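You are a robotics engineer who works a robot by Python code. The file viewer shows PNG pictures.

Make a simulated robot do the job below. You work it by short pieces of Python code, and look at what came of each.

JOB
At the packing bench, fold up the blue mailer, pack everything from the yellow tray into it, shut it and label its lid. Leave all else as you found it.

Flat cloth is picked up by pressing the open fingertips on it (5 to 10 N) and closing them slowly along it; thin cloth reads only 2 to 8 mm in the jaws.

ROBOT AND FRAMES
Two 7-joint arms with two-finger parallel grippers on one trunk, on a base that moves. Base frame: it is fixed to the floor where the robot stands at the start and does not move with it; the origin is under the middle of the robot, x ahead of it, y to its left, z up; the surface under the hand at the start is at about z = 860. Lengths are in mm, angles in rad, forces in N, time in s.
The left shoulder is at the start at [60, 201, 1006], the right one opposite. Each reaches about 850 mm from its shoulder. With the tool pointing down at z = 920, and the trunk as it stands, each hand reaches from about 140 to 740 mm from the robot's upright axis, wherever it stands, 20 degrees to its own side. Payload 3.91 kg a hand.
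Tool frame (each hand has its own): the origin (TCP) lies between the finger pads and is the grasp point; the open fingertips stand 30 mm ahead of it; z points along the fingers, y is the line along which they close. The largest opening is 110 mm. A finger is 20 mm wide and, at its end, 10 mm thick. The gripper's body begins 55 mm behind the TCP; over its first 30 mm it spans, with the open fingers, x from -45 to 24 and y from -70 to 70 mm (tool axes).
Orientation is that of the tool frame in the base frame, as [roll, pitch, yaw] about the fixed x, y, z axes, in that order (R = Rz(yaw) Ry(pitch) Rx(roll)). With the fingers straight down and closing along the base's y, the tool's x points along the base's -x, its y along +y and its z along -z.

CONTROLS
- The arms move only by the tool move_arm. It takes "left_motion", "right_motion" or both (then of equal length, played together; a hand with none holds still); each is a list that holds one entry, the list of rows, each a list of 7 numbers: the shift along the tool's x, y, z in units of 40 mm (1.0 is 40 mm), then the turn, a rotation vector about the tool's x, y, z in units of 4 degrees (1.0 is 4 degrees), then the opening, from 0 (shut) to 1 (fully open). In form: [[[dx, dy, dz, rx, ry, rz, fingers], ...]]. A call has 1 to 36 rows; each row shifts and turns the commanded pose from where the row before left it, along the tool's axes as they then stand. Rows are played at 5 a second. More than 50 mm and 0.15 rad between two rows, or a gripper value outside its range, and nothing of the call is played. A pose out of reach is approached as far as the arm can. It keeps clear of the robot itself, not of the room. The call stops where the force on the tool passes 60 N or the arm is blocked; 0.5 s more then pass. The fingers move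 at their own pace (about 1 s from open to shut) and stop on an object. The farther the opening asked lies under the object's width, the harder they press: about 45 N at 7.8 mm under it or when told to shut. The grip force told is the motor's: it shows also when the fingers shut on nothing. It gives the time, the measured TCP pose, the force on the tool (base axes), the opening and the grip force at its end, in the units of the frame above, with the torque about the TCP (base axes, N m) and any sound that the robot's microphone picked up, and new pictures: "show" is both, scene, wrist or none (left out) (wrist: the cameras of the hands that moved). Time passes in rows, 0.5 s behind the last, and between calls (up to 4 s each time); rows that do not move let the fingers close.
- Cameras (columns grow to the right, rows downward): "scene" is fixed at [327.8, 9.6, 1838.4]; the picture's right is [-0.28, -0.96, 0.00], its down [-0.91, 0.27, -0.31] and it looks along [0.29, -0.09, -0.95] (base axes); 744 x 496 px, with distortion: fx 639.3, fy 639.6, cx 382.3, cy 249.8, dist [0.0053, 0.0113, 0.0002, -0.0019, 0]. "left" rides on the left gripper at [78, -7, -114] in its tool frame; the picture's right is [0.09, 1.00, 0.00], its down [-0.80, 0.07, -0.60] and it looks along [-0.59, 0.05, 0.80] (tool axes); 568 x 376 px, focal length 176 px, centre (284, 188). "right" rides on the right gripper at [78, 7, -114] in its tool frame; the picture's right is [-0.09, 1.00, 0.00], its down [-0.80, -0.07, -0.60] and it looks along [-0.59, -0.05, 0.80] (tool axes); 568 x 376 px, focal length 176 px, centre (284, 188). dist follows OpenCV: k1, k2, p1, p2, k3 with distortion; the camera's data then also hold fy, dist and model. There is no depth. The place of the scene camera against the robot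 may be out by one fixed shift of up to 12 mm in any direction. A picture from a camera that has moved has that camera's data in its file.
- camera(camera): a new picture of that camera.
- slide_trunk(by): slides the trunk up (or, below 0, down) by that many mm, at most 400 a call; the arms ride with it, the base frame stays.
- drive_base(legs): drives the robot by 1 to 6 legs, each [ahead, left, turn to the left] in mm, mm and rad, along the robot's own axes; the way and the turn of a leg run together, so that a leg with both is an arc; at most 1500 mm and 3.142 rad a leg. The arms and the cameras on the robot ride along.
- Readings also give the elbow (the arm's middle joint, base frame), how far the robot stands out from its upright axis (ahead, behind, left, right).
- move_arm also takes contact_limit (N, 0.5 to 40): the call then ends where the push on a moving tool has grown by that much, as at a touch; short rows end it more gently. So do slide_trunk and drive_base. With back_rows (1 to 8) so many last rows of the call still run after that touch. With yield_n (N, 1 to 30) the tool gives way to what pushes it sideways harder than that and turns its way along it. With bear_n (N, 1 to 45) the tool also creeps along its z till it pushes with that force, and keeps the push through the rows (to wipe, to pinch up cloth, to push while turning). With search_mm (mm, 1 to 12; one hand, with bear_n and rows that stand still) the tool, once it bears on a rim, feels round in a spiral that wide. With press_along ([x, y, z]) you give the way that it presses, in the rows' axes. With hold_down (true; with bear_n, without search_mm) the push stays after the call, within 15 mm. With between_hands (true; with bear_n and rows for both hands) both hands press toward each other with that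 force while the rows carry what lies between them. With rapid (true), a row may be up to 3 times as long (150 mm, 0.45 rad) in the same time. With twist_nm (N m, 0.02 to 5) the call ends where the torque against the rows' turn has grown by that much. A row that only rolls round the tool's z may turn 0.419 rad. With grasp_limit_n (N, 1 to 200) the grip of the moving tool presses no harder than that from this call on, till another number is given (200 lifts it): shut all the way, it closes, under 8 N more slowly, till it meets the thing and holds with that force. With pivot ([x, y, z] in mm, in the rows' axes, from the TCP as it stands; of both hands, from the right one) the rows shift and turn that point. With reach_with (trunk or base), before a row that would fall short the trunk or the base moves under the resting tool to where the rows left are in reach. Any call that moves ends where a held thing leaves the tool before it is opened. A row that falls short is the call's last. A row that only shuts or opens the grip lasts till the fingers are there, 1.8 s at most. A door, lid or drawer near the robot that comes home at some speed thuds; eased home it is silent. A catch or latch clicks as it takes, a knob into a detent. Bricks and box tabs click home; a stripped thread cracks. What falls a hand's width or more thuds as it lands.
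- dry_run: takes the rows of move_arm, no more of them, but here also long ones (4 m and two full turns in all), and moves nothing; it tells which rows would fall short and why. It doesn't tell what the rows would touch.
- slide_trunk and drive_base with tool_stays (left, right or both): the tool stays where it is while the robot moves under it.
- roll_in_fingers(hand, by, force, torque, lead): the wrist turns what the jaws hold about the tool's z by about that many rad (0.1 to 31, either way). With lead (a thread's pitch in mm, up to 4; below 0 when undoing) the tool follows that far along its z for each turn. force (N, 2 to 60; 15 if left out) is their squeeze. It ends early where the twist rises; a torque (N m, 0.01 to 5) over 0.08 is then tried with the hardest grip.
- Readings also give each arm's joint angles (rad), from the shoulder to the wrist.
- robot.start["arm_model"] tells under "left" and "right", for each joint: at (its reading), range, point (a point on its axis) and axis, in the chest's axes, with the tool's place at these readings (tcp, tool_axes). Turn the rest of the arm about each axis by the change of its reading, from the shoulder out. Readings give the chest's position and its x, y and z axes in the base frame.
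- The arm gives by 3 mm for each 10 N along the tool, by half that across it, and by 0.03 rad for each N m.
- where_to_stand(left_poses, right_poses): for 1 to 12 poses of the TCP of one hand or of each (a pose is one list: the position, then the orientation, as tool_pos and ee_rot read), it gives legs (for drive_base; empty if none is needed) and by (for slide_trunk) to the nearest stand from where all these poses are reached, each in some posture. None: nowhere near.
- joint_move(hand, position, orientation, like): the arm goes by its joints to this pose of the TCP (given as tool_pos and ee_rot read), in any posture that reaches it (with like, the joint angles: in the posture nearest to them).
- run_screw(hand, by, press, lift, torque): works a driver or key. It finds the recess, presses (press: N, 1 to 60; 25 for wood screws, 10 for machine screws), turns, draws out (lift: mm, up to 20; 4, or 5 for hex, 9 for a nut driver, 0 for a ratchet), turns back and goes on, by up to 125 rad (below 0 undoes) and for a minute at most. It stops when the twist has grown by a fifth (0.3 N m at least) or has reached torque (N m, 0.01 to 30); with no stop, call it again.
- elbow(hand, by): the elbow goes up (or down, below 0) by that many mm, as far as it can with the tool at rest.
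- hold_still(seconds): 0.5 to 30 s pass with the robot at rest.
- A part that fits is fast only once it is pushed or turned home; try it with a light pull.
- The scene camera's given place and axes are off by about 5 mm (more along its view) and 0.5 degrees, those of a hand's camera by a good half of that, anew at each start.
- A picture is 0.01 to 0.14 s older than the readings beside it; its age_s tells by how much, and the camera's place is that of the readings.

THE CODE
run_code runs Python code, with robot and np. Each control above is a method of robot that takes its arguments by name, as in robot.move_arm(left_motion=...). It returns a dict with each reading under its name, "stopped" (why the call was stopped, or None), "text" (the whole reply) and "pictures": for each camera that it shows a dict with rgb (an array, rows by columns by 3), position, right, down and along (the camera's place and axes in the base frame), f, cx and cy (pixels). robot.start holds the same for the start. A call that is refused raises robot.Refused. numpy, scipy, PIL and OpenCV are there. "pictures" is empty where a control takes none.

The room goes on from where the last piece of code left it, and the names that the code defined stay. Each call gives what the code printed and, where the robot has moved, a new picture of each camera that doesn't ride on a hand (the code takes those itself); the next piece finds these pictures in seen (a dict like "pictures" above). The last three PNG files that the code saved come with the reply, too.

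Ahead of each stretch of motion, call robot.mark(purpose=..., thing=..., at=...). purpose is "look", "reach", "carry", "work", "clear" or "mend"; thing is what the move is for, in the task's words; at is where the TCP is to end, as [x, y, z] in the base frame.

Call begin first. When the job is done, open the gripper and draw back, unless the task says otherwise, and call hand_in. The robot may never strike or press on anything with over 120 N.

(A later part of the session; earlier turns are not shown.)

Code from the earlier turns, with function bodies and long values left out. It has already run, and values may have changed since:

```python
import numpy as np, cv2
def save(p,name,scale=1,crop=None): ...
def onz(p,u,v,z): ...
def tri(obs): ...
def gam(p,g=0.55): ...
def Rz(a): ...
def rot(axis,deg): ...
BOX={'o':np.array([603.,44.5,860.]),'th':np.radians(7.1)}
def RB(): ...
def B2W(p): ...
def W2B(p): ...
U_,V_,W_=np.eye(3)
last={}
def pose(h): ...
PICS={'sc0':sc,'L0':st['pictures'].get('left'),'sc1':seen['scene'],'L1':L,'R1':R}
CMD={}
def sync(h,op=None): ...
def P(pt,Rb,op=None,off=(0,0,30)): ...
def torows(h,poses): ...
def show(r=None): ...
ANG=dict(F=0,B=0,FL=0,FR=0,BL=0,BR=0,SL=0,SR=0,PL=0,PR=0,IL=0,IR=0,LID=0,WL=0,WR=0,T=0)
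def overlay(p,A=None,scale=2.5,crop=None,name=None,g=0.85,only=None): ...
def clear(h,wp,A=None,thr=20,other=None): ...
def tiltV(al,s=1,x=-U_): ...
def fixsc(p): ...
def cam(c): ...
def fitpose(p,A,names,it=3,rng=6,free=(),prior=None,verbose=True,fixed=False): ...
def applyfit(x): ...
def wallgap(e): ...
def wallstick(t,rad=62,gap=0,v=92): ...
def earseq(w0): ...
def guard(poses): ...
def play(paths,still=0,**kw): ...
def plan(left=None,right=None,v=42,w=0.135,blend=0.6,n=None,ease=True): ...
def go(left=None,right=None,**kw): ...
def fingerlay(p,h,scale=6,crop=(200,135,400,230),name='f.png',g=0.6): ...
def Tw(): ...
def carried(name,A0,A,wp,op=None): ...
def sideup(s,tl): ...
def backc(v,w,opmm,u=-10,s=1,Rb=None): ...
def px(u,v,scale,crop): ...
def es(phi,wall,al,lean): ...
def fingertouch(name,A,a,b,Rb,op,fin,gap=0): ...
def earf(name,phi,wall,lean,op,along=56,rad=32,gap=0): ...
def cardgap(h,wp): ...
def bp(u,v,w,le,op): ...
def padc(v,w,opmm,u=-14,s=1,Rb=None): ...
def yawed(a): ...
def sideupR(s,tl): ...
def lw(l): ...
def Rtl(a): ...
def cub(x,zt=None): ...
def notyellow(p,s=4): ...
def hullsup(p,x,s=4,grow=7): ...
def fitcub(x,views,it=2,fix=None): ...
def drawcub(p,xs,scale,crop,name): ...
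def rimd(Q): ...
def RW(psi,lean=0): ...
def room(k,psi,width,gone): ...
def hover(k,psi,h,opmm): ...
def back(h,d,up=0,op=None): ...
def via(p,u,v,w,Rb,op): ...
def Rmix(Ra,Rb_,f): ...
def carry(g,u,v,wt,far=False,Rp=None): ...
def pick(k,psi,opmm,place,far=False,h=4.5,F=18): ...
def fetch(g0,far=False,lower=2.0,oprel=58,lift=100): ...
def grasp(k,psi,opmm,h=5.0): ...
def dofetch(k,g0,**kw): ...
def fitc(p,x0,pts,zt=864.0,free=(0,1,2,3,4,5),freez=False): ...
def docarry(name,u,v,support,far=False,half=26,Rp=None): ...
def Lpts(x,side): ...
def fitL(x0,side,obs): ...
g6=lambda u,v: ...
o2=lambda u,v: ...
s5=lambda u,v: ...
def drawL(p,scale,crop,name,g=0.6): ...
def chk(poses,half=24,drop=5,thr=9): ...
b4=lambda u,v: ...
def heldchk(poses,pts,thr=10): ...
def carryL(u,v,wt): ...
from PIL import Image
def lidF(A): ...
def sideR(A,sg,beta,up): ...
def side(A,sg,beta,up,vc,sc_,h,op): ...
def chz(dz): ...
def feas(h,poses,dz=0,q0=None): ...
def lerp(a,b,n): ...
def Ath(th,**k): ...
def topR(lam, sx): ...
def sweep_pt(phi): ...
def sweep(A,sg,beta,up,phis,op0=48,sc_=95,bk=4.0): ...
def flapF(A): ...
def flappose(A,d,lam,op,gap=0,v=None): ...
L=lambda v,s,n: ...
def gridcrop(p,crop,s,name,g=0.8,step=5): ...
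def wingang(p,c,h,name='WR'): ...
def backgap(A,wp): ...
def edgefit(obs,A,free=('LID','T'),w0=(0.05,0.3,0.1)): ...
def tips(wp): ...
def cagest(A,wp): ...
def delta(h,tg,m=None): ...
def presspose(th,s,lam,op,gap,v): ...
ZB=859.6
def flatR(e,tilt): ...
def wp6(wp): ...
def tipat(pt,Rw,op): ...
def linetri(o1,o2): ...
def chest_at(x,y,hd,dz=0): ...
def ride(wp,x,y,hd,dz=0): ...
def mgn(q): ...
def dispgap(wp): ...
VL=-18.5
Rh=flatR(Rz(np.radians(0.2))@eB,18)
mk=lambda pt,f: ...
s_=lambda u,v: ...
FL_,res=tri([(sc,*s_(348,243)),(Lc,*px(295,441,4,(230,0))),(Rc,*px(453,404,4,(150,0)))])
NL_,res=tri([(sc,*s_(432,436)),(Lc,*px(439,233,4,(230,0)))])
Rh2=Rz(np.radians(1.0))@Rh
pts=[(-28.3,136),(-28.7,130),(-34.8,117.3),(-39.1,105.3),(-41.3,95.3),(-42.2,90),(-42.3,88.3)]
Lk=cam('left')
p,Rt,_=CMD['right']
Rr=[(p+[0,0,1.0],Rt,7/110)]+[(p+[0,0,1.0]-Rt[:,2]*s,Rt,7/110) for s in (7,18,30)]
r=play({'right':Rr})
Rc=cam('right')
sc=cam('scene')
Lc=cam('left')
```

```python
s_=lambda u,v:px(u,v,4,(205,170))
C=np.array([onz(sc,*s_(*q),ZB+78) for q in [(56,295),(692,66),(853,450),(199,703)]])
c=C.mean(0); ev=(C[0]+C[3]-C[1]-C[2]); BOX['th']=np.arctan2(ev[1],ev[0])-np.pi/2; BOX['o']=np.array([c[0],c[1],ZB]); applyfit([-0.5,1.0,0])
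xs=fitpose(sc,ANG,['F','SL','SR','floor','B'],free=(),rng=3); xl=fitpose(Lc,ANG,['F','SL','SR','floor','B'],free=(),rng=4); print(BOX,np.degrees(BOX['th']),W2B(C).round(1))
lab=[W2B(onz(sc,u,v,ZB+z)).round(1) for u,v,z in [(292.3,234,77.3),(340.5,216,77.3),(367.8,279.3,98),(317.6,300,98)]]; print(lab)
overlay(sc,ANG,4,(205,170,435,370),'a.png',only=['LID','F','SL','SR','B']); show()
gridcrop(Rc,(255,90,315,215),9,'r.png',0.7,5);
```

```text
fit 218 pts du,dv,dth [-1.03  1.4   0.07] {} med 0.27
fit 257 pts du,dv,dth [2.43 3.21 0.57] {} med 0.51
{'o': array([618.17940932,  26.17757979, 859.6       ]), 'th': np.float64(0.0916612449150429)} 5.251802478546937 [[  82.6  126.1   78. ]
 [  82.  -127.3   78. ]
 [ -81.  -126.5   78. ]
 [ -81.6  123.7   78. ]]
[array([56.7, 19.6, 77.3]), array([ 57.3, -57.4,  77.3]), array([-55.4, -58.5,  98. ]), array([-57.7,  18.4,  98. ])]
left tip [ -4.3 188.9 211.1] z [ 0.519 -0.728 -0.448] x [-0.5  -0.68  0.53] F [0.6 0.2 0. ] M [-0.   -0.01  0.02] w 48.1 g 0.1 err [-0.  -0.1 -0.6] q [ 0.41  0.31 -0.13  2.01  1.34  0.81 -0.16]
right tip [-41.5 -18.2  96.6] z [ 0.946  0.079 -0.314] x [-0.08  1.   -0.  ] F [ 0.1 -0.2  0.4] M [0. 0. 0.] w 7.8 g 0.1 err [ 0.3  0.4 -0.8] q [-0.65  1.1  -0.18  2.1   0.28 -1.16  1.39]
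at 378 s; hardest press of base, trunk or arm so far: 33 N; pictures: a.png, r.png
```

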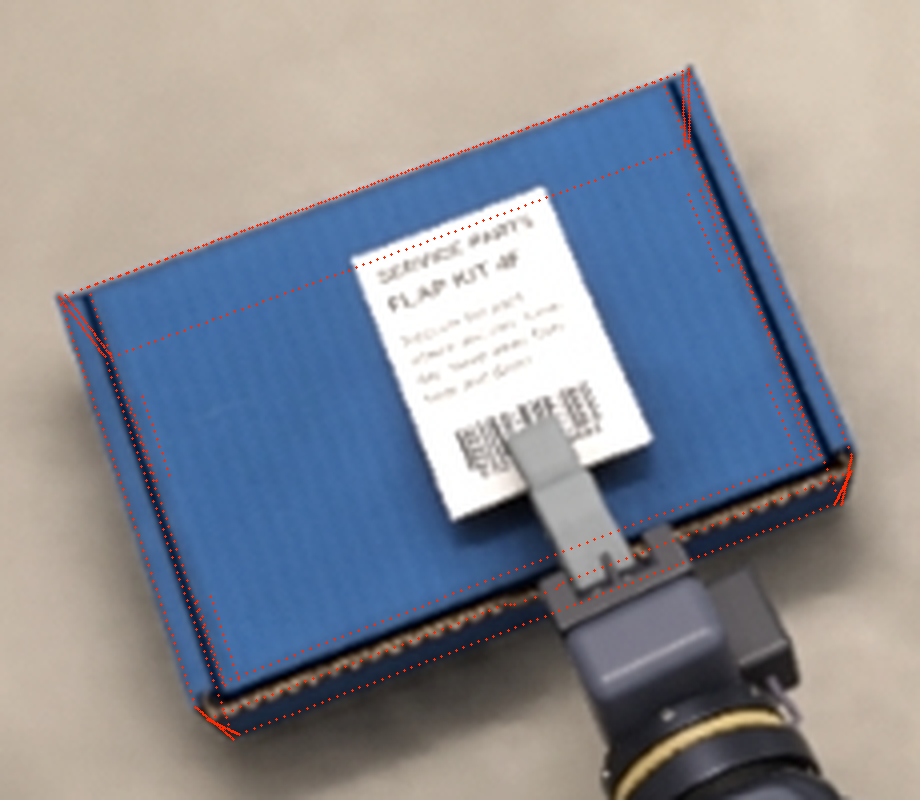

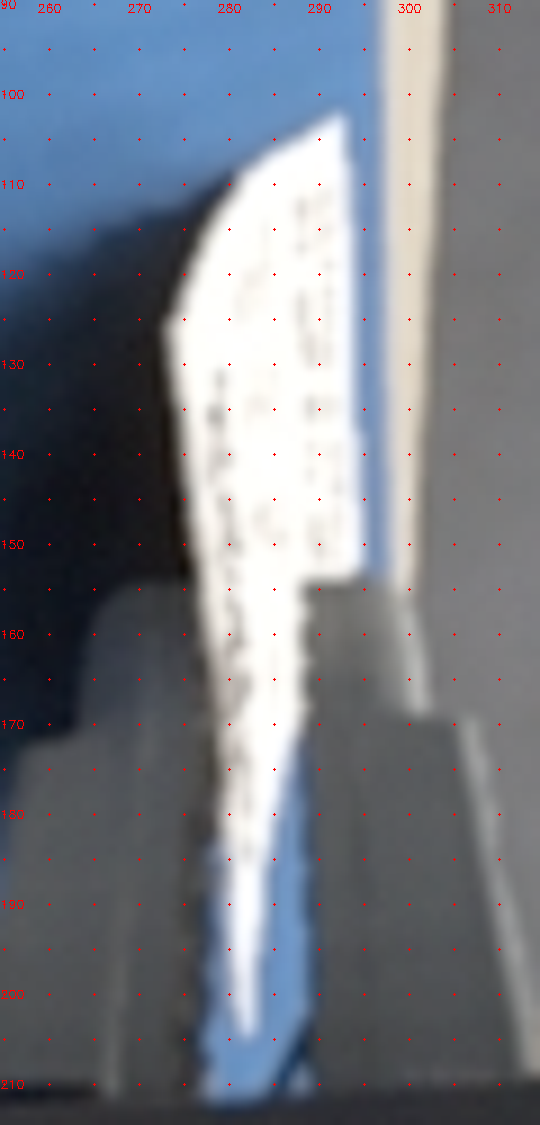

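```python
applyfit([0,1.5,0.2])
lidw=lambda u:74.8+(u+48)*0.022
Rl=rot(V_,-1.2)@tiltV(15,1,x=-V_); print(Rl.round(3), 'slope of y',Rl[2,1]/Rl[0,1])
def dab(u,h,op=28): return P((u,-27.5,lidw(u)+2.6+h),Rl,op/110)
R0=CMD['left'][1]; d0=dab(19,9); mk=lambda pt,f,op:tipat(B2W(pt),Rmix(R0,d0[1],f),op)
Ll=plan(left=[mk((12,60,165),0.65,28),mk((19,-15,118),1,28),d0],v=38,blend=0.6)['left']; n=len(Ll)
p,Rt,o=CMD['right']; r1=(p+RB()@np.array([-0.8,0,-5.0]),Rt,12/110)
Rr=[(p+(r1[0]-p)*min(1,max(0,(i-n+6))/4),Rt,12/110 if i>=n-7 else o) for i in range(n)]
for l_,r_ in zip(Ll,Rr):
    c={k:v for k,v in clear('left',l_,ANG,15,r_).items()}
    if c: print(W2B(l_[0]+30*l_[1][:,2]).round(),c)
print(n,feas('left',Ll+[dab(19,0),dab(-19,0)])[0]); d=robot.dry_run(left_motion=[torows('left',Ll)],right_motion=[torows('right',Rr)]); print(d['text'])
```

```text
[[-0.005 -1.     0.02 ]
 [-0.966  0.    -0.259]
 [ 0.259 -0.021 -0.966]] slope of y 0.020947013909659987
[ 18.  -4. 121.] {'f+/other': 34}
[ 19. -20. 101.] {'f+/other': 31}
[ 19. -28.  88.] {'f+/LID': 8, 'f+/other': 28, 'f-/LID': 8}
10 {'err': np.float64(0.1), 'margin': np.float64(0.65), 'wall': 233, 'q': [-0.57, 0.95, -0.57, 1.48, 0.49, 0.79, 1.69]}
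every row is in reach
at 378 s; hardest press of base, trunk or arm so far: 33 N; pictures: scene
```

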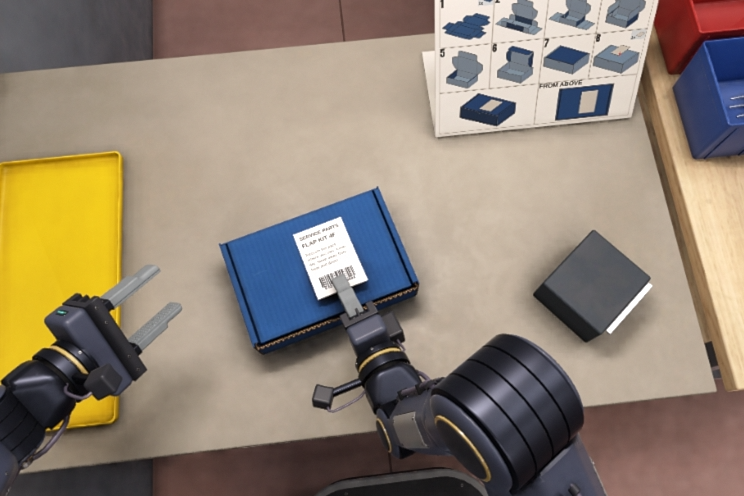

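```python
robot.mark(purpose='reach',thing='label',at=d0[0].round().tolist())
r=play({'left':Ll,'right':Rr}); assert not r['stopped']
d1=dab(19,2); robot.mark(purpose='work',thing='label',at=dab(19,0)[0].round().tolist())
r=play({'left':[d1]},still=3,bear_n=14,hold_down=True); Rc=cam('right'); Lc=cam('left')
save(gam(Rc,0.8),'r.png',5,(190,40,370,230)); save(gam(Lc,0.9),'l.png',4,(170,40,400,230))
```

```text
left tip [ 21.2 -28.8  88.6] z [ 0.022 -0.259 -0.966] x [-0.01 -0.97  0.26] F [-0.3  0.8  0.1] M [ 0.02 -0.02  0.01] w 28.3 g 0.1 err [ 2.2 -1.3  0.8] q [-0.52  0.99 -0.57  1.32  0.46  0.89  1.71]
right tip [-43.3 -21.6  91.5] z [ 0.947  0.074 -0.314] x [-0.08  1.   -0.  ] F [-0.2 -0.1 -0.3] M [ 0.    0.02 -0.05] w 12.1 g 0.0 err [-0.7 -1.6 -0.9] q [-0.64  1.12 -0.18  2.1   0.28 -1.18  1.39]
t 381.5 stopped: None ["left joints allow a turn about the tool's z of: [5.585, -1.396]", "right joints allow a turn about the tool's z of: [3.491, -1.396]", 'hardest press of base, trunk or arm so far: 33 N', 'stops so far: 3, the hardest at 74 N']
left tip [ 19.8 -29.8  79.3] z [ 0.025 -0.257 -0.966] x [-0.01 -0.97  0.26] F [-2.5  2.7 14.8] M [0.12 0.01 0.07] w 28.3 g 0.3 err [ 0.7 -2.3 -1.5] q [-0.51  1.01 -0.56  1.32  0.47  0.87  1.71]
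right tip [-44.  -20.7  89.8] z [ 0.947  0.074 -0.314] x [-0.08  1.   -0.  ] F [-0.2  0.4  0.2] M [-0.01 -0.03  0.03] w 12.1 g 0.0 err [-1.4 -0.7 -2.6] q [-0.64  1.12 -0.18  2.1   0.28 -1.17  1.39]
t 382.6 stopped: None ["left joints allow a turn about the tool's z of: [5.585, -1.396]", 'hardest press of base, trunk or arm so far: 33 N', 'stops so far: 3, the hardest at 74 N']
at 383 s; hardest press of base, trunk or arm so far: 33 N; pictures: scene, r.png, l.png
```

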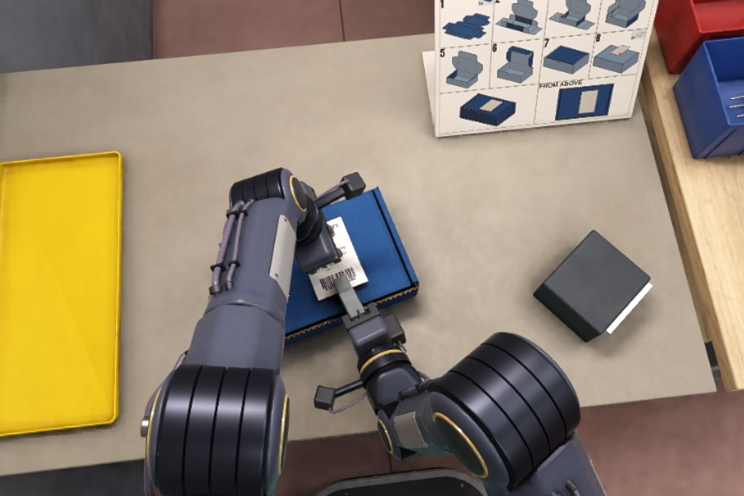

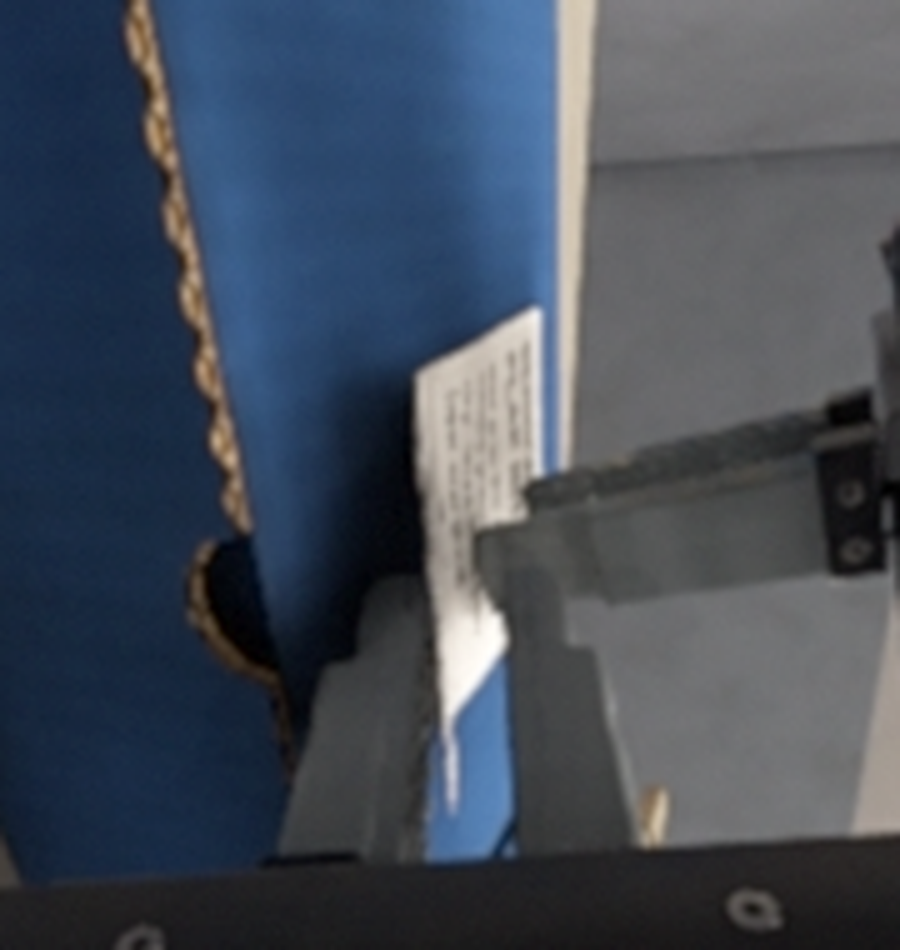

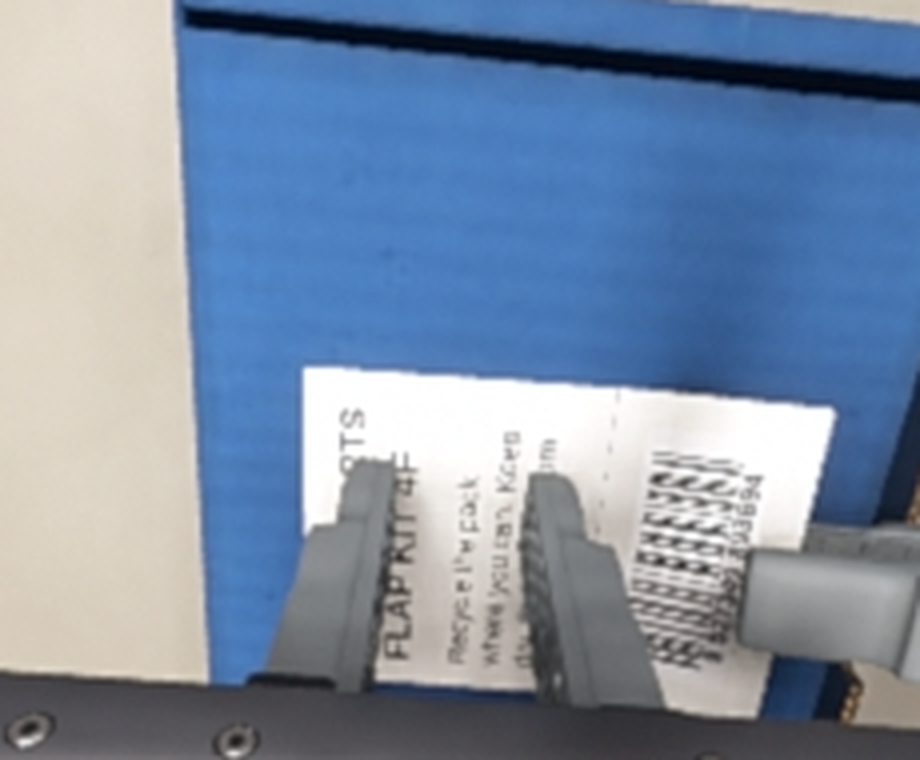

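```python
p,Rt,o=CMD['right']
Rr=[(p-Rt[:,2]*s,Rt,o) for s in (4,10,18,28,38)]
robot.mark(purpose='clear',thing='label',at=Rr[-1][0].round().tolist())
r=play({'right':Rr},contact_limit=11); Rc=cam('right'); Lc=cam('left')
save(gam(Rc,0.8),'r.png',5,(190,40,370,230)); save(gam(Lc,0.9),'l.png',4,(170,40,450,230))
```

```text
left tip [ 19.8 -29.8  79.3] z [ 0.025 -0.258 -0.966] x [-0.01 -0.97  0.26] F [-2.1  3.1 13. ] M [ 0.1   0.   -0.02] w 28.3 g 0.2 err [0. 0. 0.] q [-0.51  1.01 -0.56  1.32  0.47  0.87  1.71]
right tip [-80.  -24.6 104. ] z [ 0.947  0.074 -0.314] x [-0.08  1.   -0.  ] F [ 0.7 -0.5  0. ] M [ 0.02  0.01 -0.01] w 12.1 g 0.0 err [-1.3 -1.6 -0.2] q [-0.68  1.08 -0.17  2.22  0.3  -1.25  1.41]
t 384.7 stopped: None ["right joints allow a turn about the tool's z of: [3.491, -1.92]", 'hardest press of base, trunk or arm so far: 33 N', 'stops so far: 3, the hardest at 74 N']
at 385 s; hardest press of base, trunk or arm so far: 33 N; pictures: scene, r.png, l.png
```

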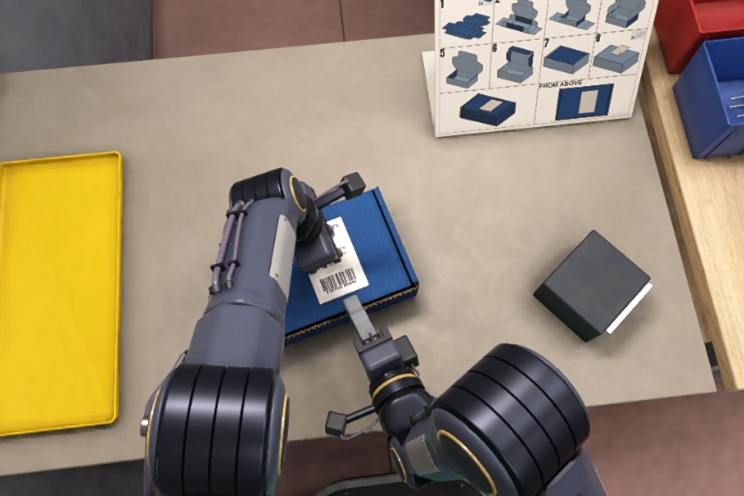

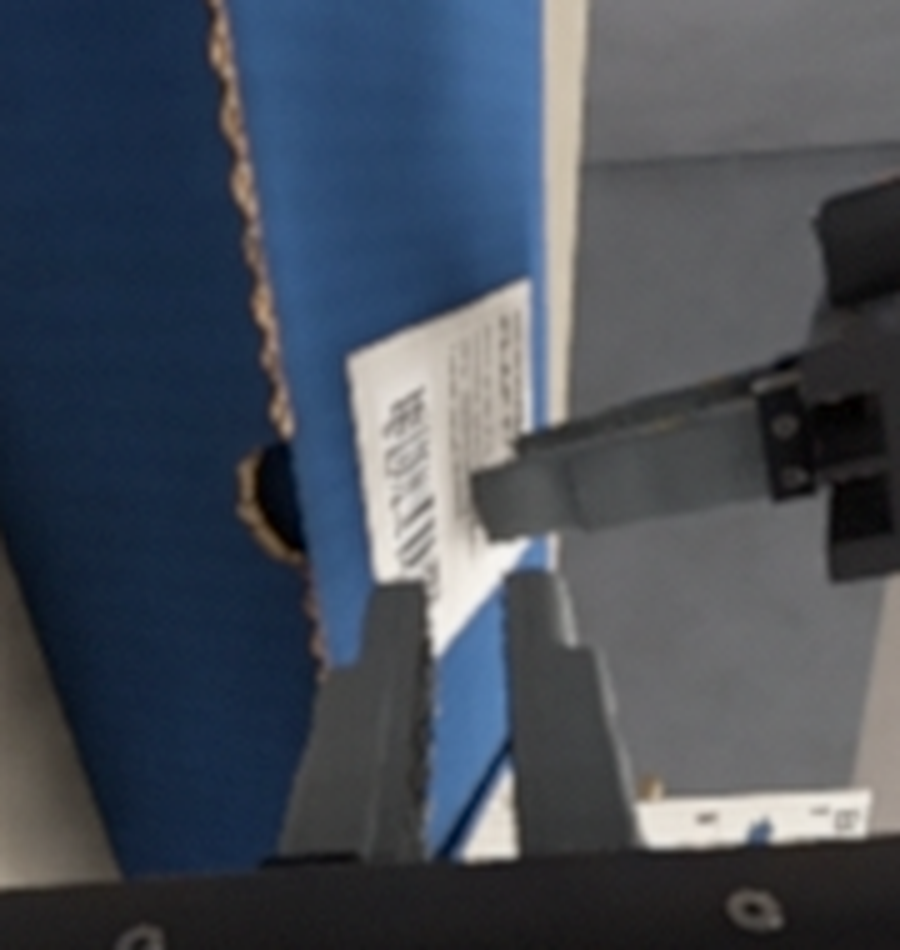

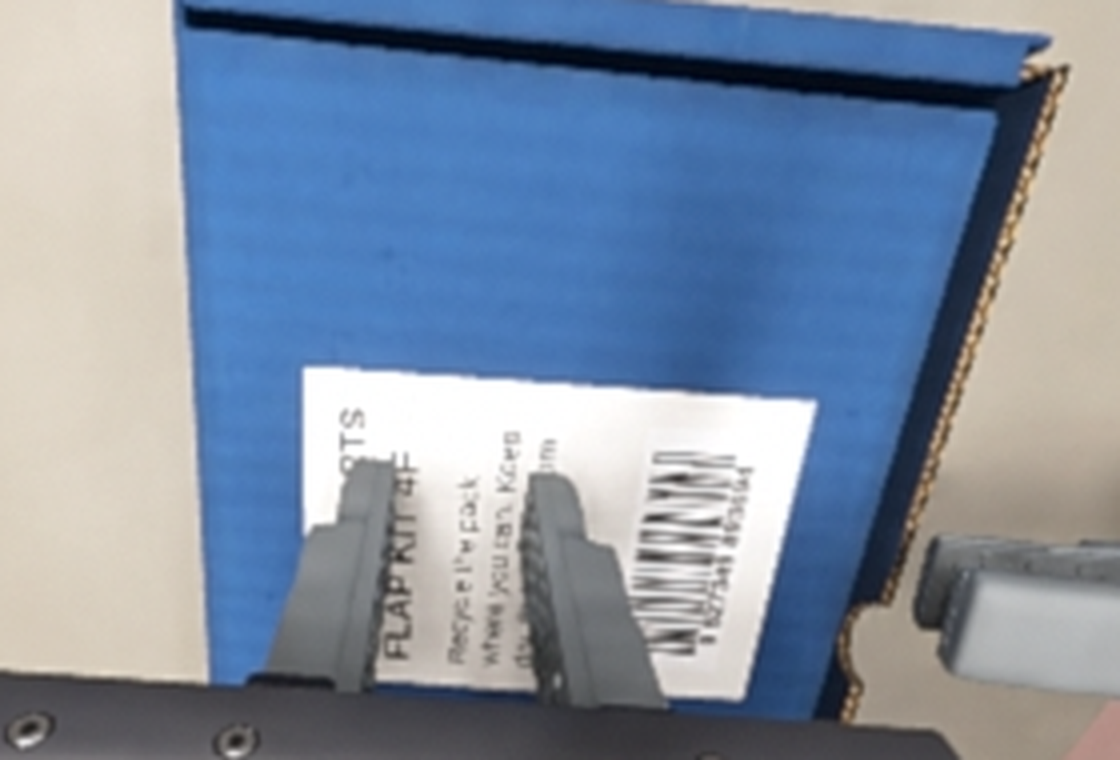

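```python
l_=lambda u,v:px(u,v,4,(170,40))
for n_,q,z in [('side wall end, outer',(1052,38),78),('side wall end, inner',(1020,86),78),('front rim R end',(1063,68),77.5),('front rim mid',(925,505),77.5),('front rim L',(852,700),77.5),('lid corner',(995,113),74),('lid edge',(845,655),74),('back',(178,5),78)]:
    print(n_,W2B(onz(Lc,*l_(*q),ZB+z)).round(1))
im=gridcrop(Lc,(395,35,450,100),14,'l.png',0.7,5); overlay(Rc,dict(ANG,F=85),3,(100,0,330,220),'r.png',0.7,only=['F','SL','LID']);
```

```text
side wall end, outer [ -82.7 -126.3   78. ]
side wall end, inner [ -79.6 -118.4   78. ]
front rim R end [ -87.  -122.1   77.5]
front rim mid [-88.5 -36.8  77.5]
front rim L [-86.4  15.6  77.5]
lid corner [ -78.9 -114.9   74. ]
lid edge [-83.2   4.6  74. ]
back [  80.3 -117.6   78. ]
at 385 s; hardest press of base, trunk or arm so far: 33 N; pictures: l.png, r.png
```

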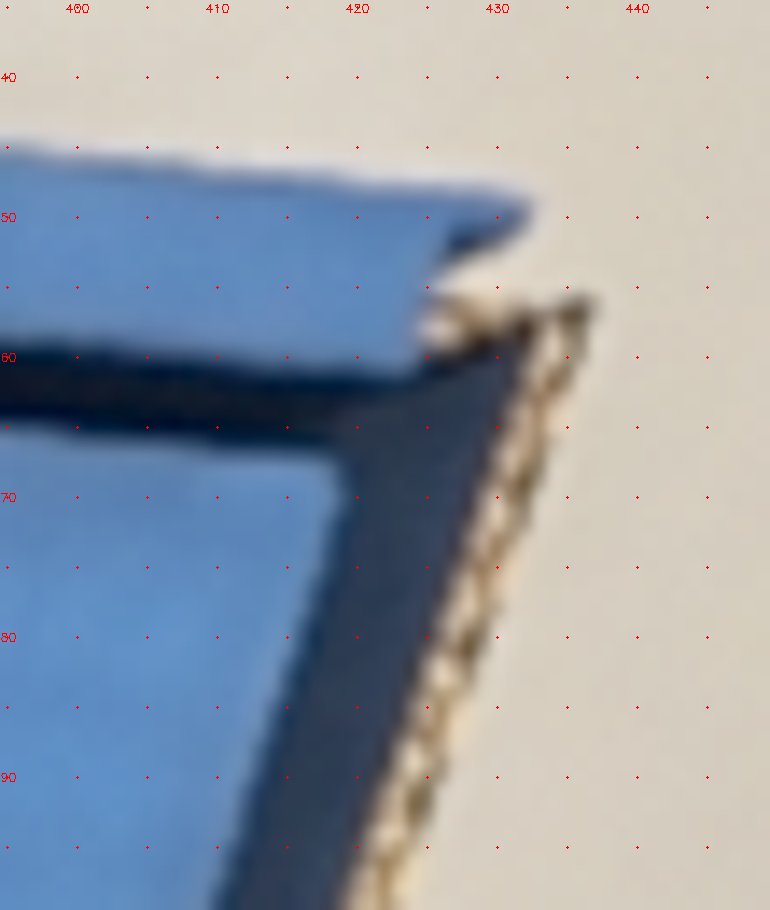

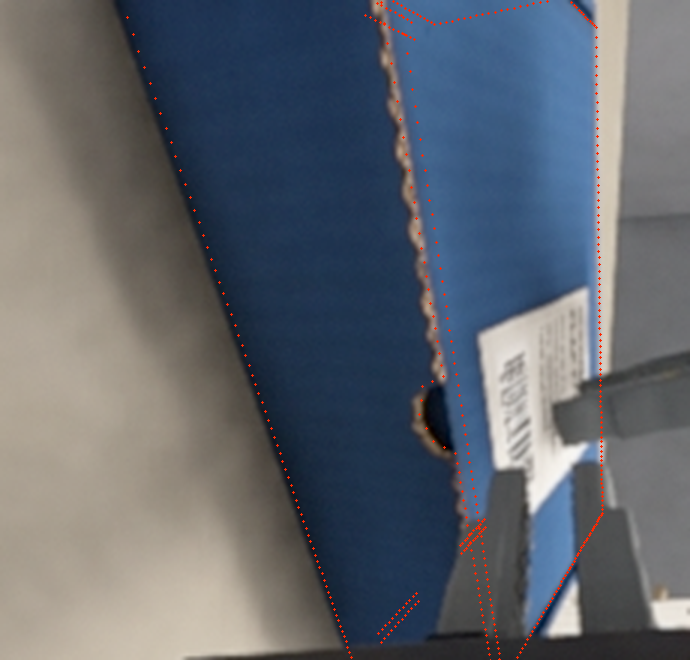

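```python
sync('left',28/110); p,Rt,o=CMD['left']; CMD['left'][0]=p-0.25*np.array(last['left_ft_force'])
dU=RB()@U_; up_=-Rt[:,2]
Ll=[(p+up_*6,Rt,o),(p+up_*11-dU*12,Rt,o),(p+up_*10-dU*30-[0,0,0.6],Rt,o),(p+up_*6-dU*39-[0,0,0.9],Rt,o),(p+up_*3-dU*40-[0,0,0.9],Rt,o)]
pr_,Rr_,_=CMD['right']; endR=(pr_+RB()@np.array([-45,-70,70]),Rr_,60/110)
Rr=plan(right=[endR],n=5)['right']
print([c for c in (clear('left',a,ANG,0,b) for a,b in zip(Ll,Rr)) if c])
d=robot.dry_run(left_motion=[torows('left',Ll)],right_motion=[torows('right',Rr)]); print(d['text']); assert 'every row' in d['text']
robot.mark(purpose='work',thing='label',at=(p-dU*40).round().tolist())
r=play({'left':Ll,'right':Rr}); assert not r['stopped']
r=play({'left':[tuple(CMD['left'])]},still=3,bear_n=14); save(gam(cam('left'),0.9),'l.png',4,(150,40,430,230))
```

```text
[]
every row is in reach
left tip [-21.2 -29.3  78.8] z [ 0.021 -0.26  -0.965] x [-0.01 -0.97  0.26] F [0.2 0.9 0.3] M [0.04 0.03 0.02] w 28.3 g 0.1 err [-0.9 -0.2 -2.5] q [-0.58  0.94 -0.56  1.49  0.47  0.78  1.7 ]
right tip [-124.9  -94.9  173.8] z [ 0.946  0.076 -0.314] x [-0.08  1.   -0.  ] F [ 0.1 -0.1 -0.1] M [-0.   -0.01  0.02] w 59.6 g 0.0 err [-1.2 -2.  -0.4] q [-0.61  0.71 -0.27  2.49  0.11 -1.17  1.4 ]
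t 386.2 stopped: None ["left joints allow a turn about the tool's z of: [5.76, -1.571]", "right joints allow a turn about the tool's z of: [3.665, -2.967]", 'hardest press of base, trunk or arm so far: 33 N', 'stops so far: 3, the hardest at 74 N']
left tip [-21.1 -30.4  78.4] z [ 0.027 -0.258 -0.966] x [-0.01 -0.97  0.26] F [-4.6  4.3 13.7] M [0.21 0.03 0.09] w 28.2 g 0.0 err [-0.9 -1.4 -2.9] q [-0.58  0.95 -0.56  1.49  0.47  0.78  1.71]
right tip [-127.2  -93.6  172.2] z [ 0.946  0.075 -0.314] x [-0.08  1.   -0.  ] F [-0.2  0.2  0.7] M [ 0.01 -0.01  0.  ] w 59.6 g 0.1 err [-3.5 -0.6 -2. ] q [-0.61  0.72 -0.27  2.48  0.11 -1.17  1.4 ]
t 387.1 stopped: None ["left joints allow a turn about the tool's z of: [5.76, -1.571]", 'hardest press of base, trunk or arm so far: 33 N', 'stops so far: 3, the hardest at 74 N']
at 387 s; hardest press of base, trunk or arm so far: 33 N; pictures: scene, l.png
```

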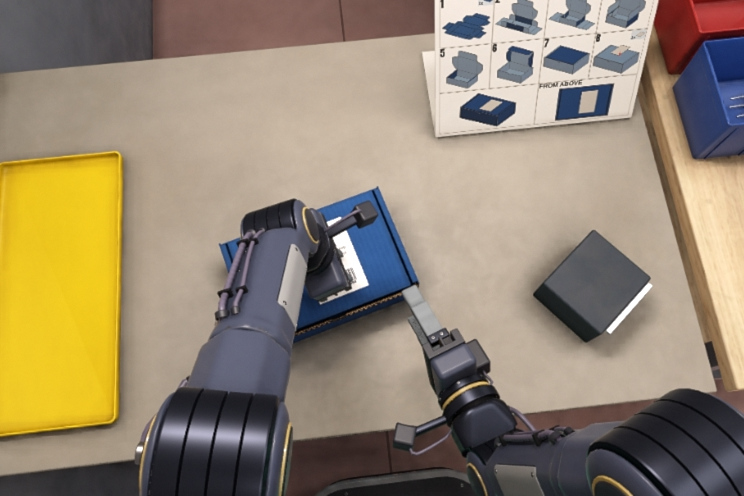

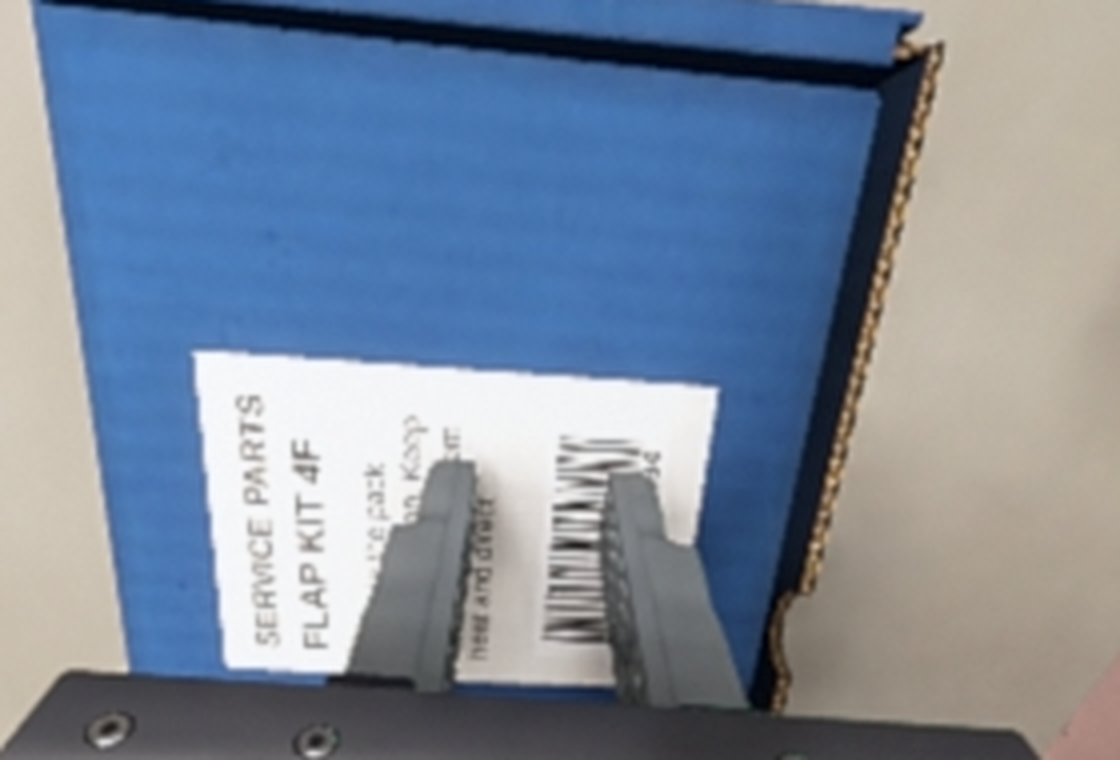

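```python
p,Rt,o=CMD['left']; t0=p+30*Rt[:,2]; R2=RB()@rot(V_,-1.0)@RB().T@Rt
r=play({'left':[(t0-30*R2[:,2],R2,o)]},still=2,bear_n=14)
F=np.array(last['left_ft_force'])@RB(); M=np.array(last['left_moment'])@RB(); print('load centre u',(-0.029*F[0]-M[1])/F[2]*1000)
p,Rt,o=CMD['left']
Ll=plan(left=[(p-Rt[:,2]*30,Rt,o),(p+RB()@np.array([-25,70,90]),Rt,55/110),(p+RB()@np.array([-60,190,120]),Rt,70/110)],v=42,blend=0.7)['left']
print(feas('left',Ll)[0])
robot.mark(purpose='clear',thing='labelled mailer',at=Ll[-1][0].round().tolist())
r=play({'left':Ll}); print('wall',wallgap(np.array(last['left_elbow'])))
sc=cam('scene'); Lc=cam('left'); Rc=cam('right')
save(gam(sc,0.9),'a.png',4,(205,170,435,370)); save(gam(Lc,0.8),'l.png',2); save(gam(Rc,0.8),'r.png',2)
```

```text
left tip [-20.9 -30.4  78.4] z [ 0.033 -0.257 -0.966] x [-0.01 -0.97  0.26] F [-0.7  2.  13.2] M [ 0.1   0.21 -0.06] w 28.6 g 0.5 err [0.5 0.  0. ] q [-0.58  0.94 -0.56  1.5   0.47  0.76  1.7 ]
right tip [-126.9  -93.9  172.7] z [ 0.946  0.075 -0.314] x [-0.08  1.   -0.  ] F [ 0.7 -0.2  0. ] M [ 0.03 -0.03 -0.01] w 59.6 g 0.1 err [-3.2 -1.  -1.5] q [-0.61  0.71 -0.27  2.48  0.11 -1.17  1.4 ]
t 388.0 stopped: None ["left joints allow a turn about the tool's z of: [5.76, -1.571]", 'hardest press of base, trunk or arm so far: 33 N', 'stops so far: 3, the hardest at 74 N']
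load centre u -14.443725692169998
{'err': np.float64(0.1), 'margin': np.float64(0.82), 'wall': 335, 'q': [-0.62, 0.36, -0.81, 1.83, 0.21, 0.95, 1.55]}
left tip [-81.9 159.  191. ] z [ 0.04  -0.259 -0.965] x [-0.01 -0.97  0.26] F [ 0.  -0.8  0.2] M [ 0.01 -0.01  0.05] w 69.9 g 0.0 err [-1.2 -0.5 -7.5] q [-0.62  0.35 -0.8   1.86  0.2   0.92  1.56]
right tip [-126.6  -93.3  172.6] z [ 0.946  0.075 -0.314] x [-0.08  1.   -0.  ] F [-0.5  0.5  0.2] M [-0.01 -0.02  0.02] w 59.6 g 0.1 err [-3.  -0.4 -1.6] q [-0.61  0.71 -0.27  2.49  0.11 -1.17  1.4 ]
t 390.7 stopped: None ["left joints allow a turn about the tool's z of: [4.887, -2.269]", 'hardest press of base, trunk or arm so far: 33 N', 'stops so far: 3, the hardest at 74 N']
wall 330.4945
at 391 s; hardest press of base, trunk or arm so far: 33 N; pictures: scene, a.png, l.png, r.png
```

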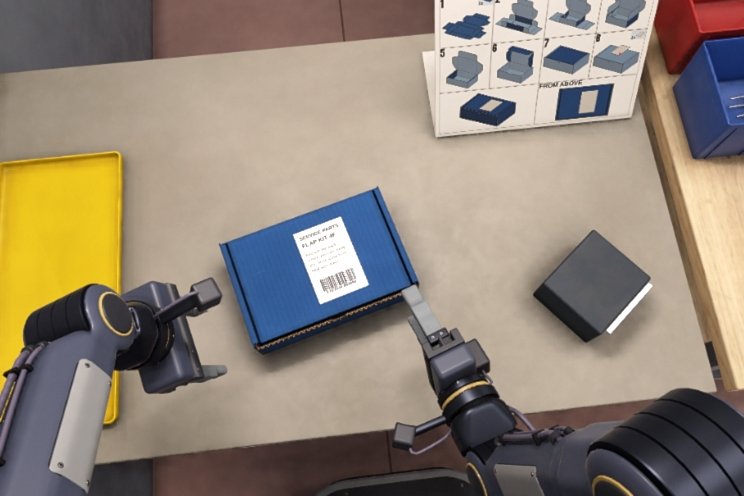

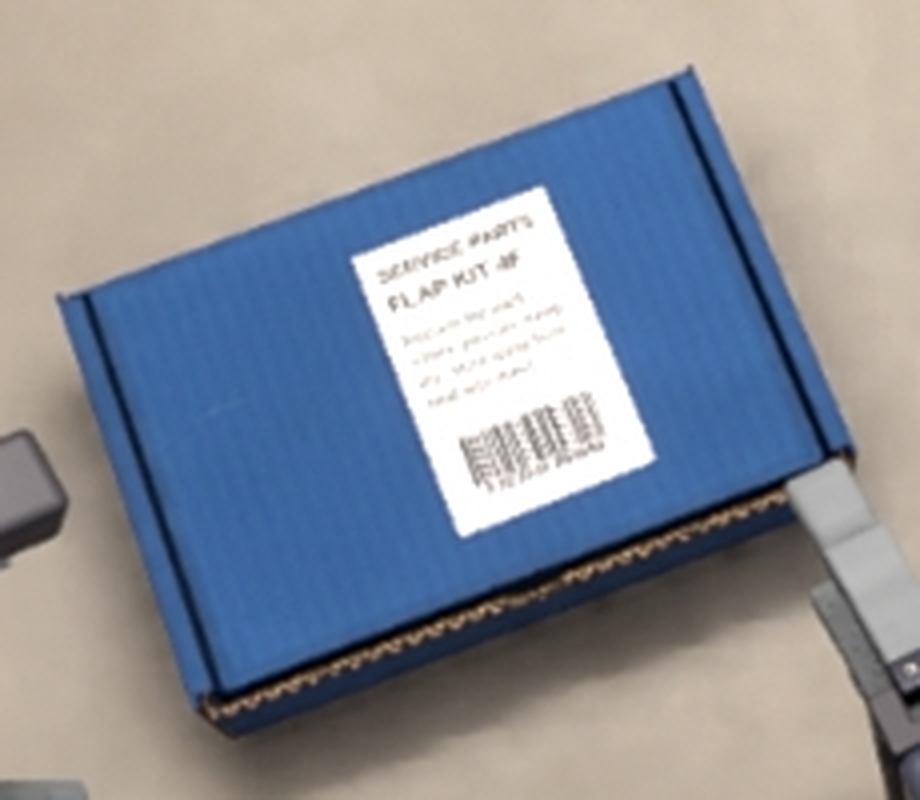

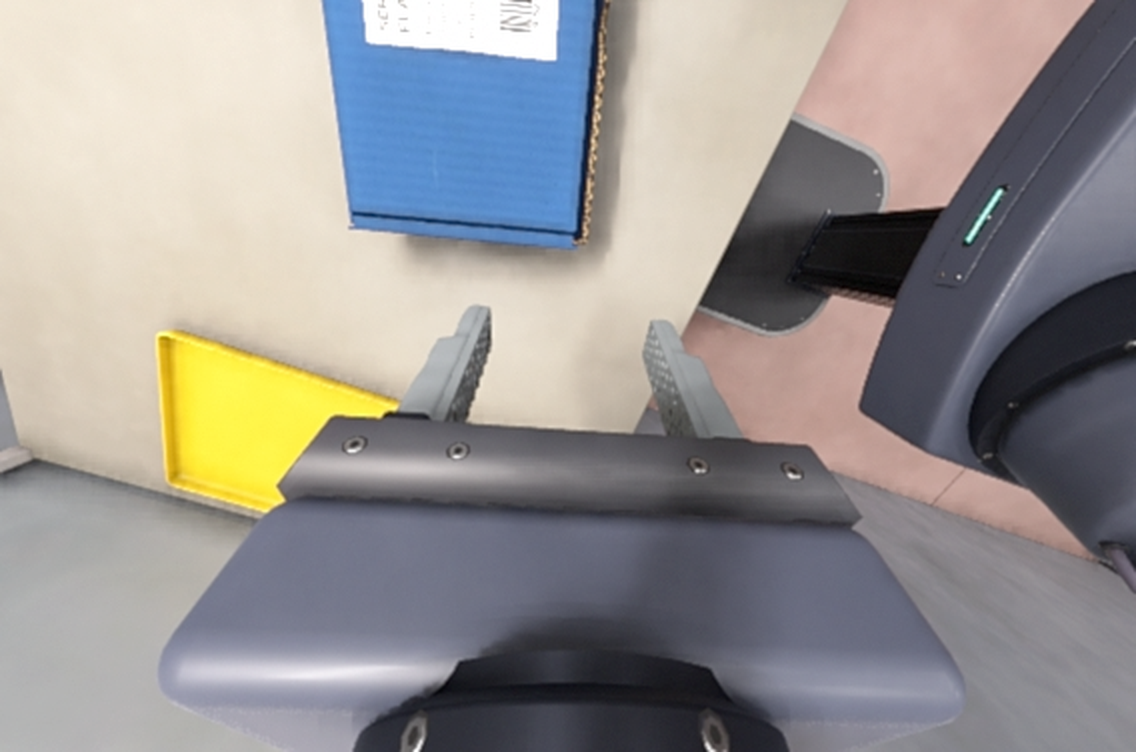

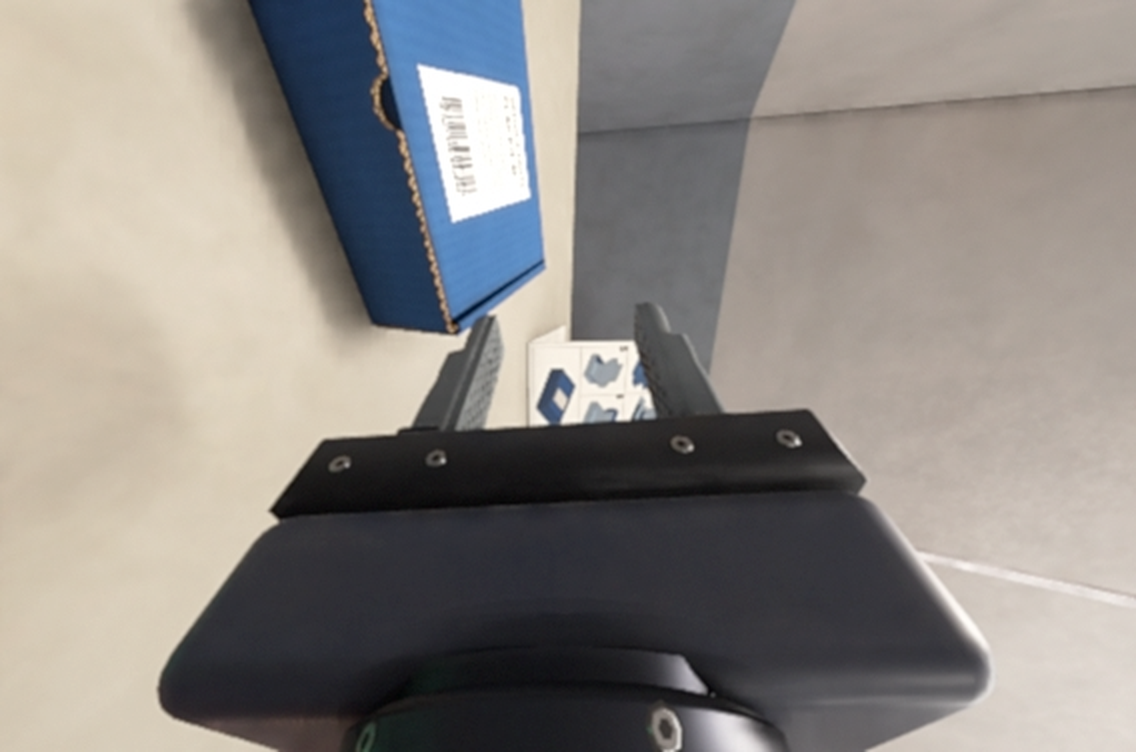

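```python
s_=lambda u,v:px(u,v,4,(205,170))
C=W2B(np.array([onz(sc,*s_(*q),ZB+78) for q in [(56,295),(692,66),(853,450),(199,703)]]))
Lb=W2B(np.array([onz(sc,*s_(u,v),ZB+z) for u,v,z in [(351,257,77.3),(544,185,77.3),(656,460,74.7),(460,538,74.7)]]))
print('label centre from box centre',(Lb.mean(0)-C.mean(0)).round(1),'corners',Lb.round(1).tolist())
for h in ('left','right'): print(h,min(v for k,v in clear(h,(*pose(h),CMD[h][2]),ANG,400).items() if 'bench' not in k))
Image.fromarray(np.hstack([PICS['sc0']['rgb'],sc['rgb']])).save('a.png')
```

```text
label centre from box centre [ -0.9 -18.7  -2. ] corners [[56.9, 17.7, 77.3], [57.2, -59.3, 77.3], [-57.5, -59.8, 74.7], [-58.4, 16.6, 74.7]]
left 119
right 76
at 391 s; hardest press of base, trunk or arm so far: 33 N; pictures: a.png
```

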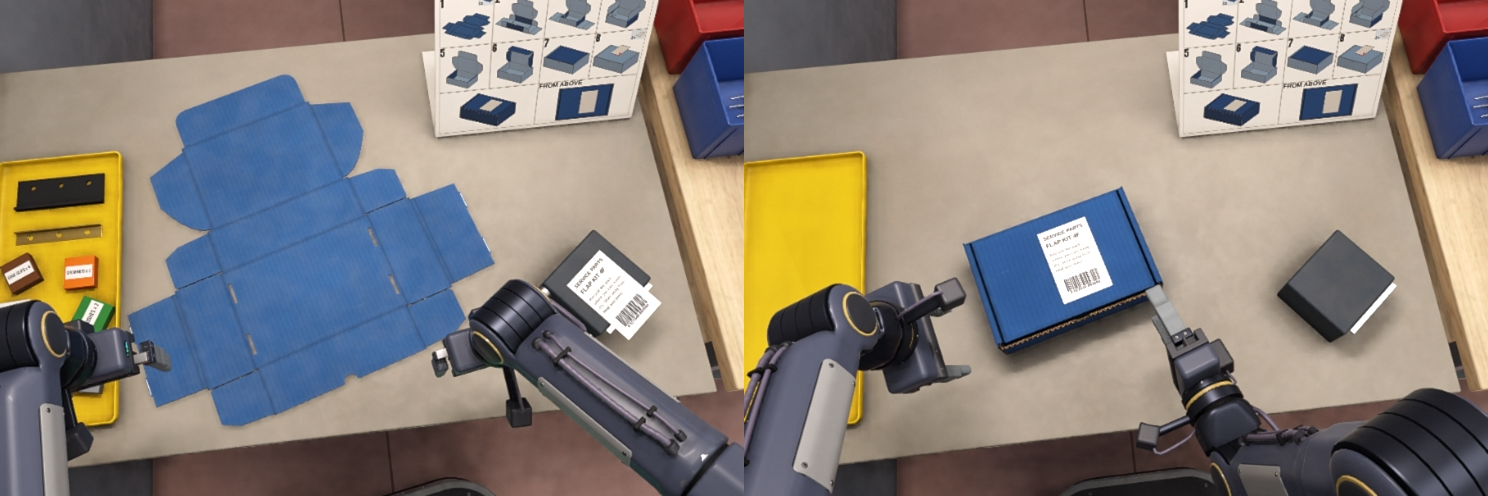

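Request:
hand_in()

```text
Handed in.
```

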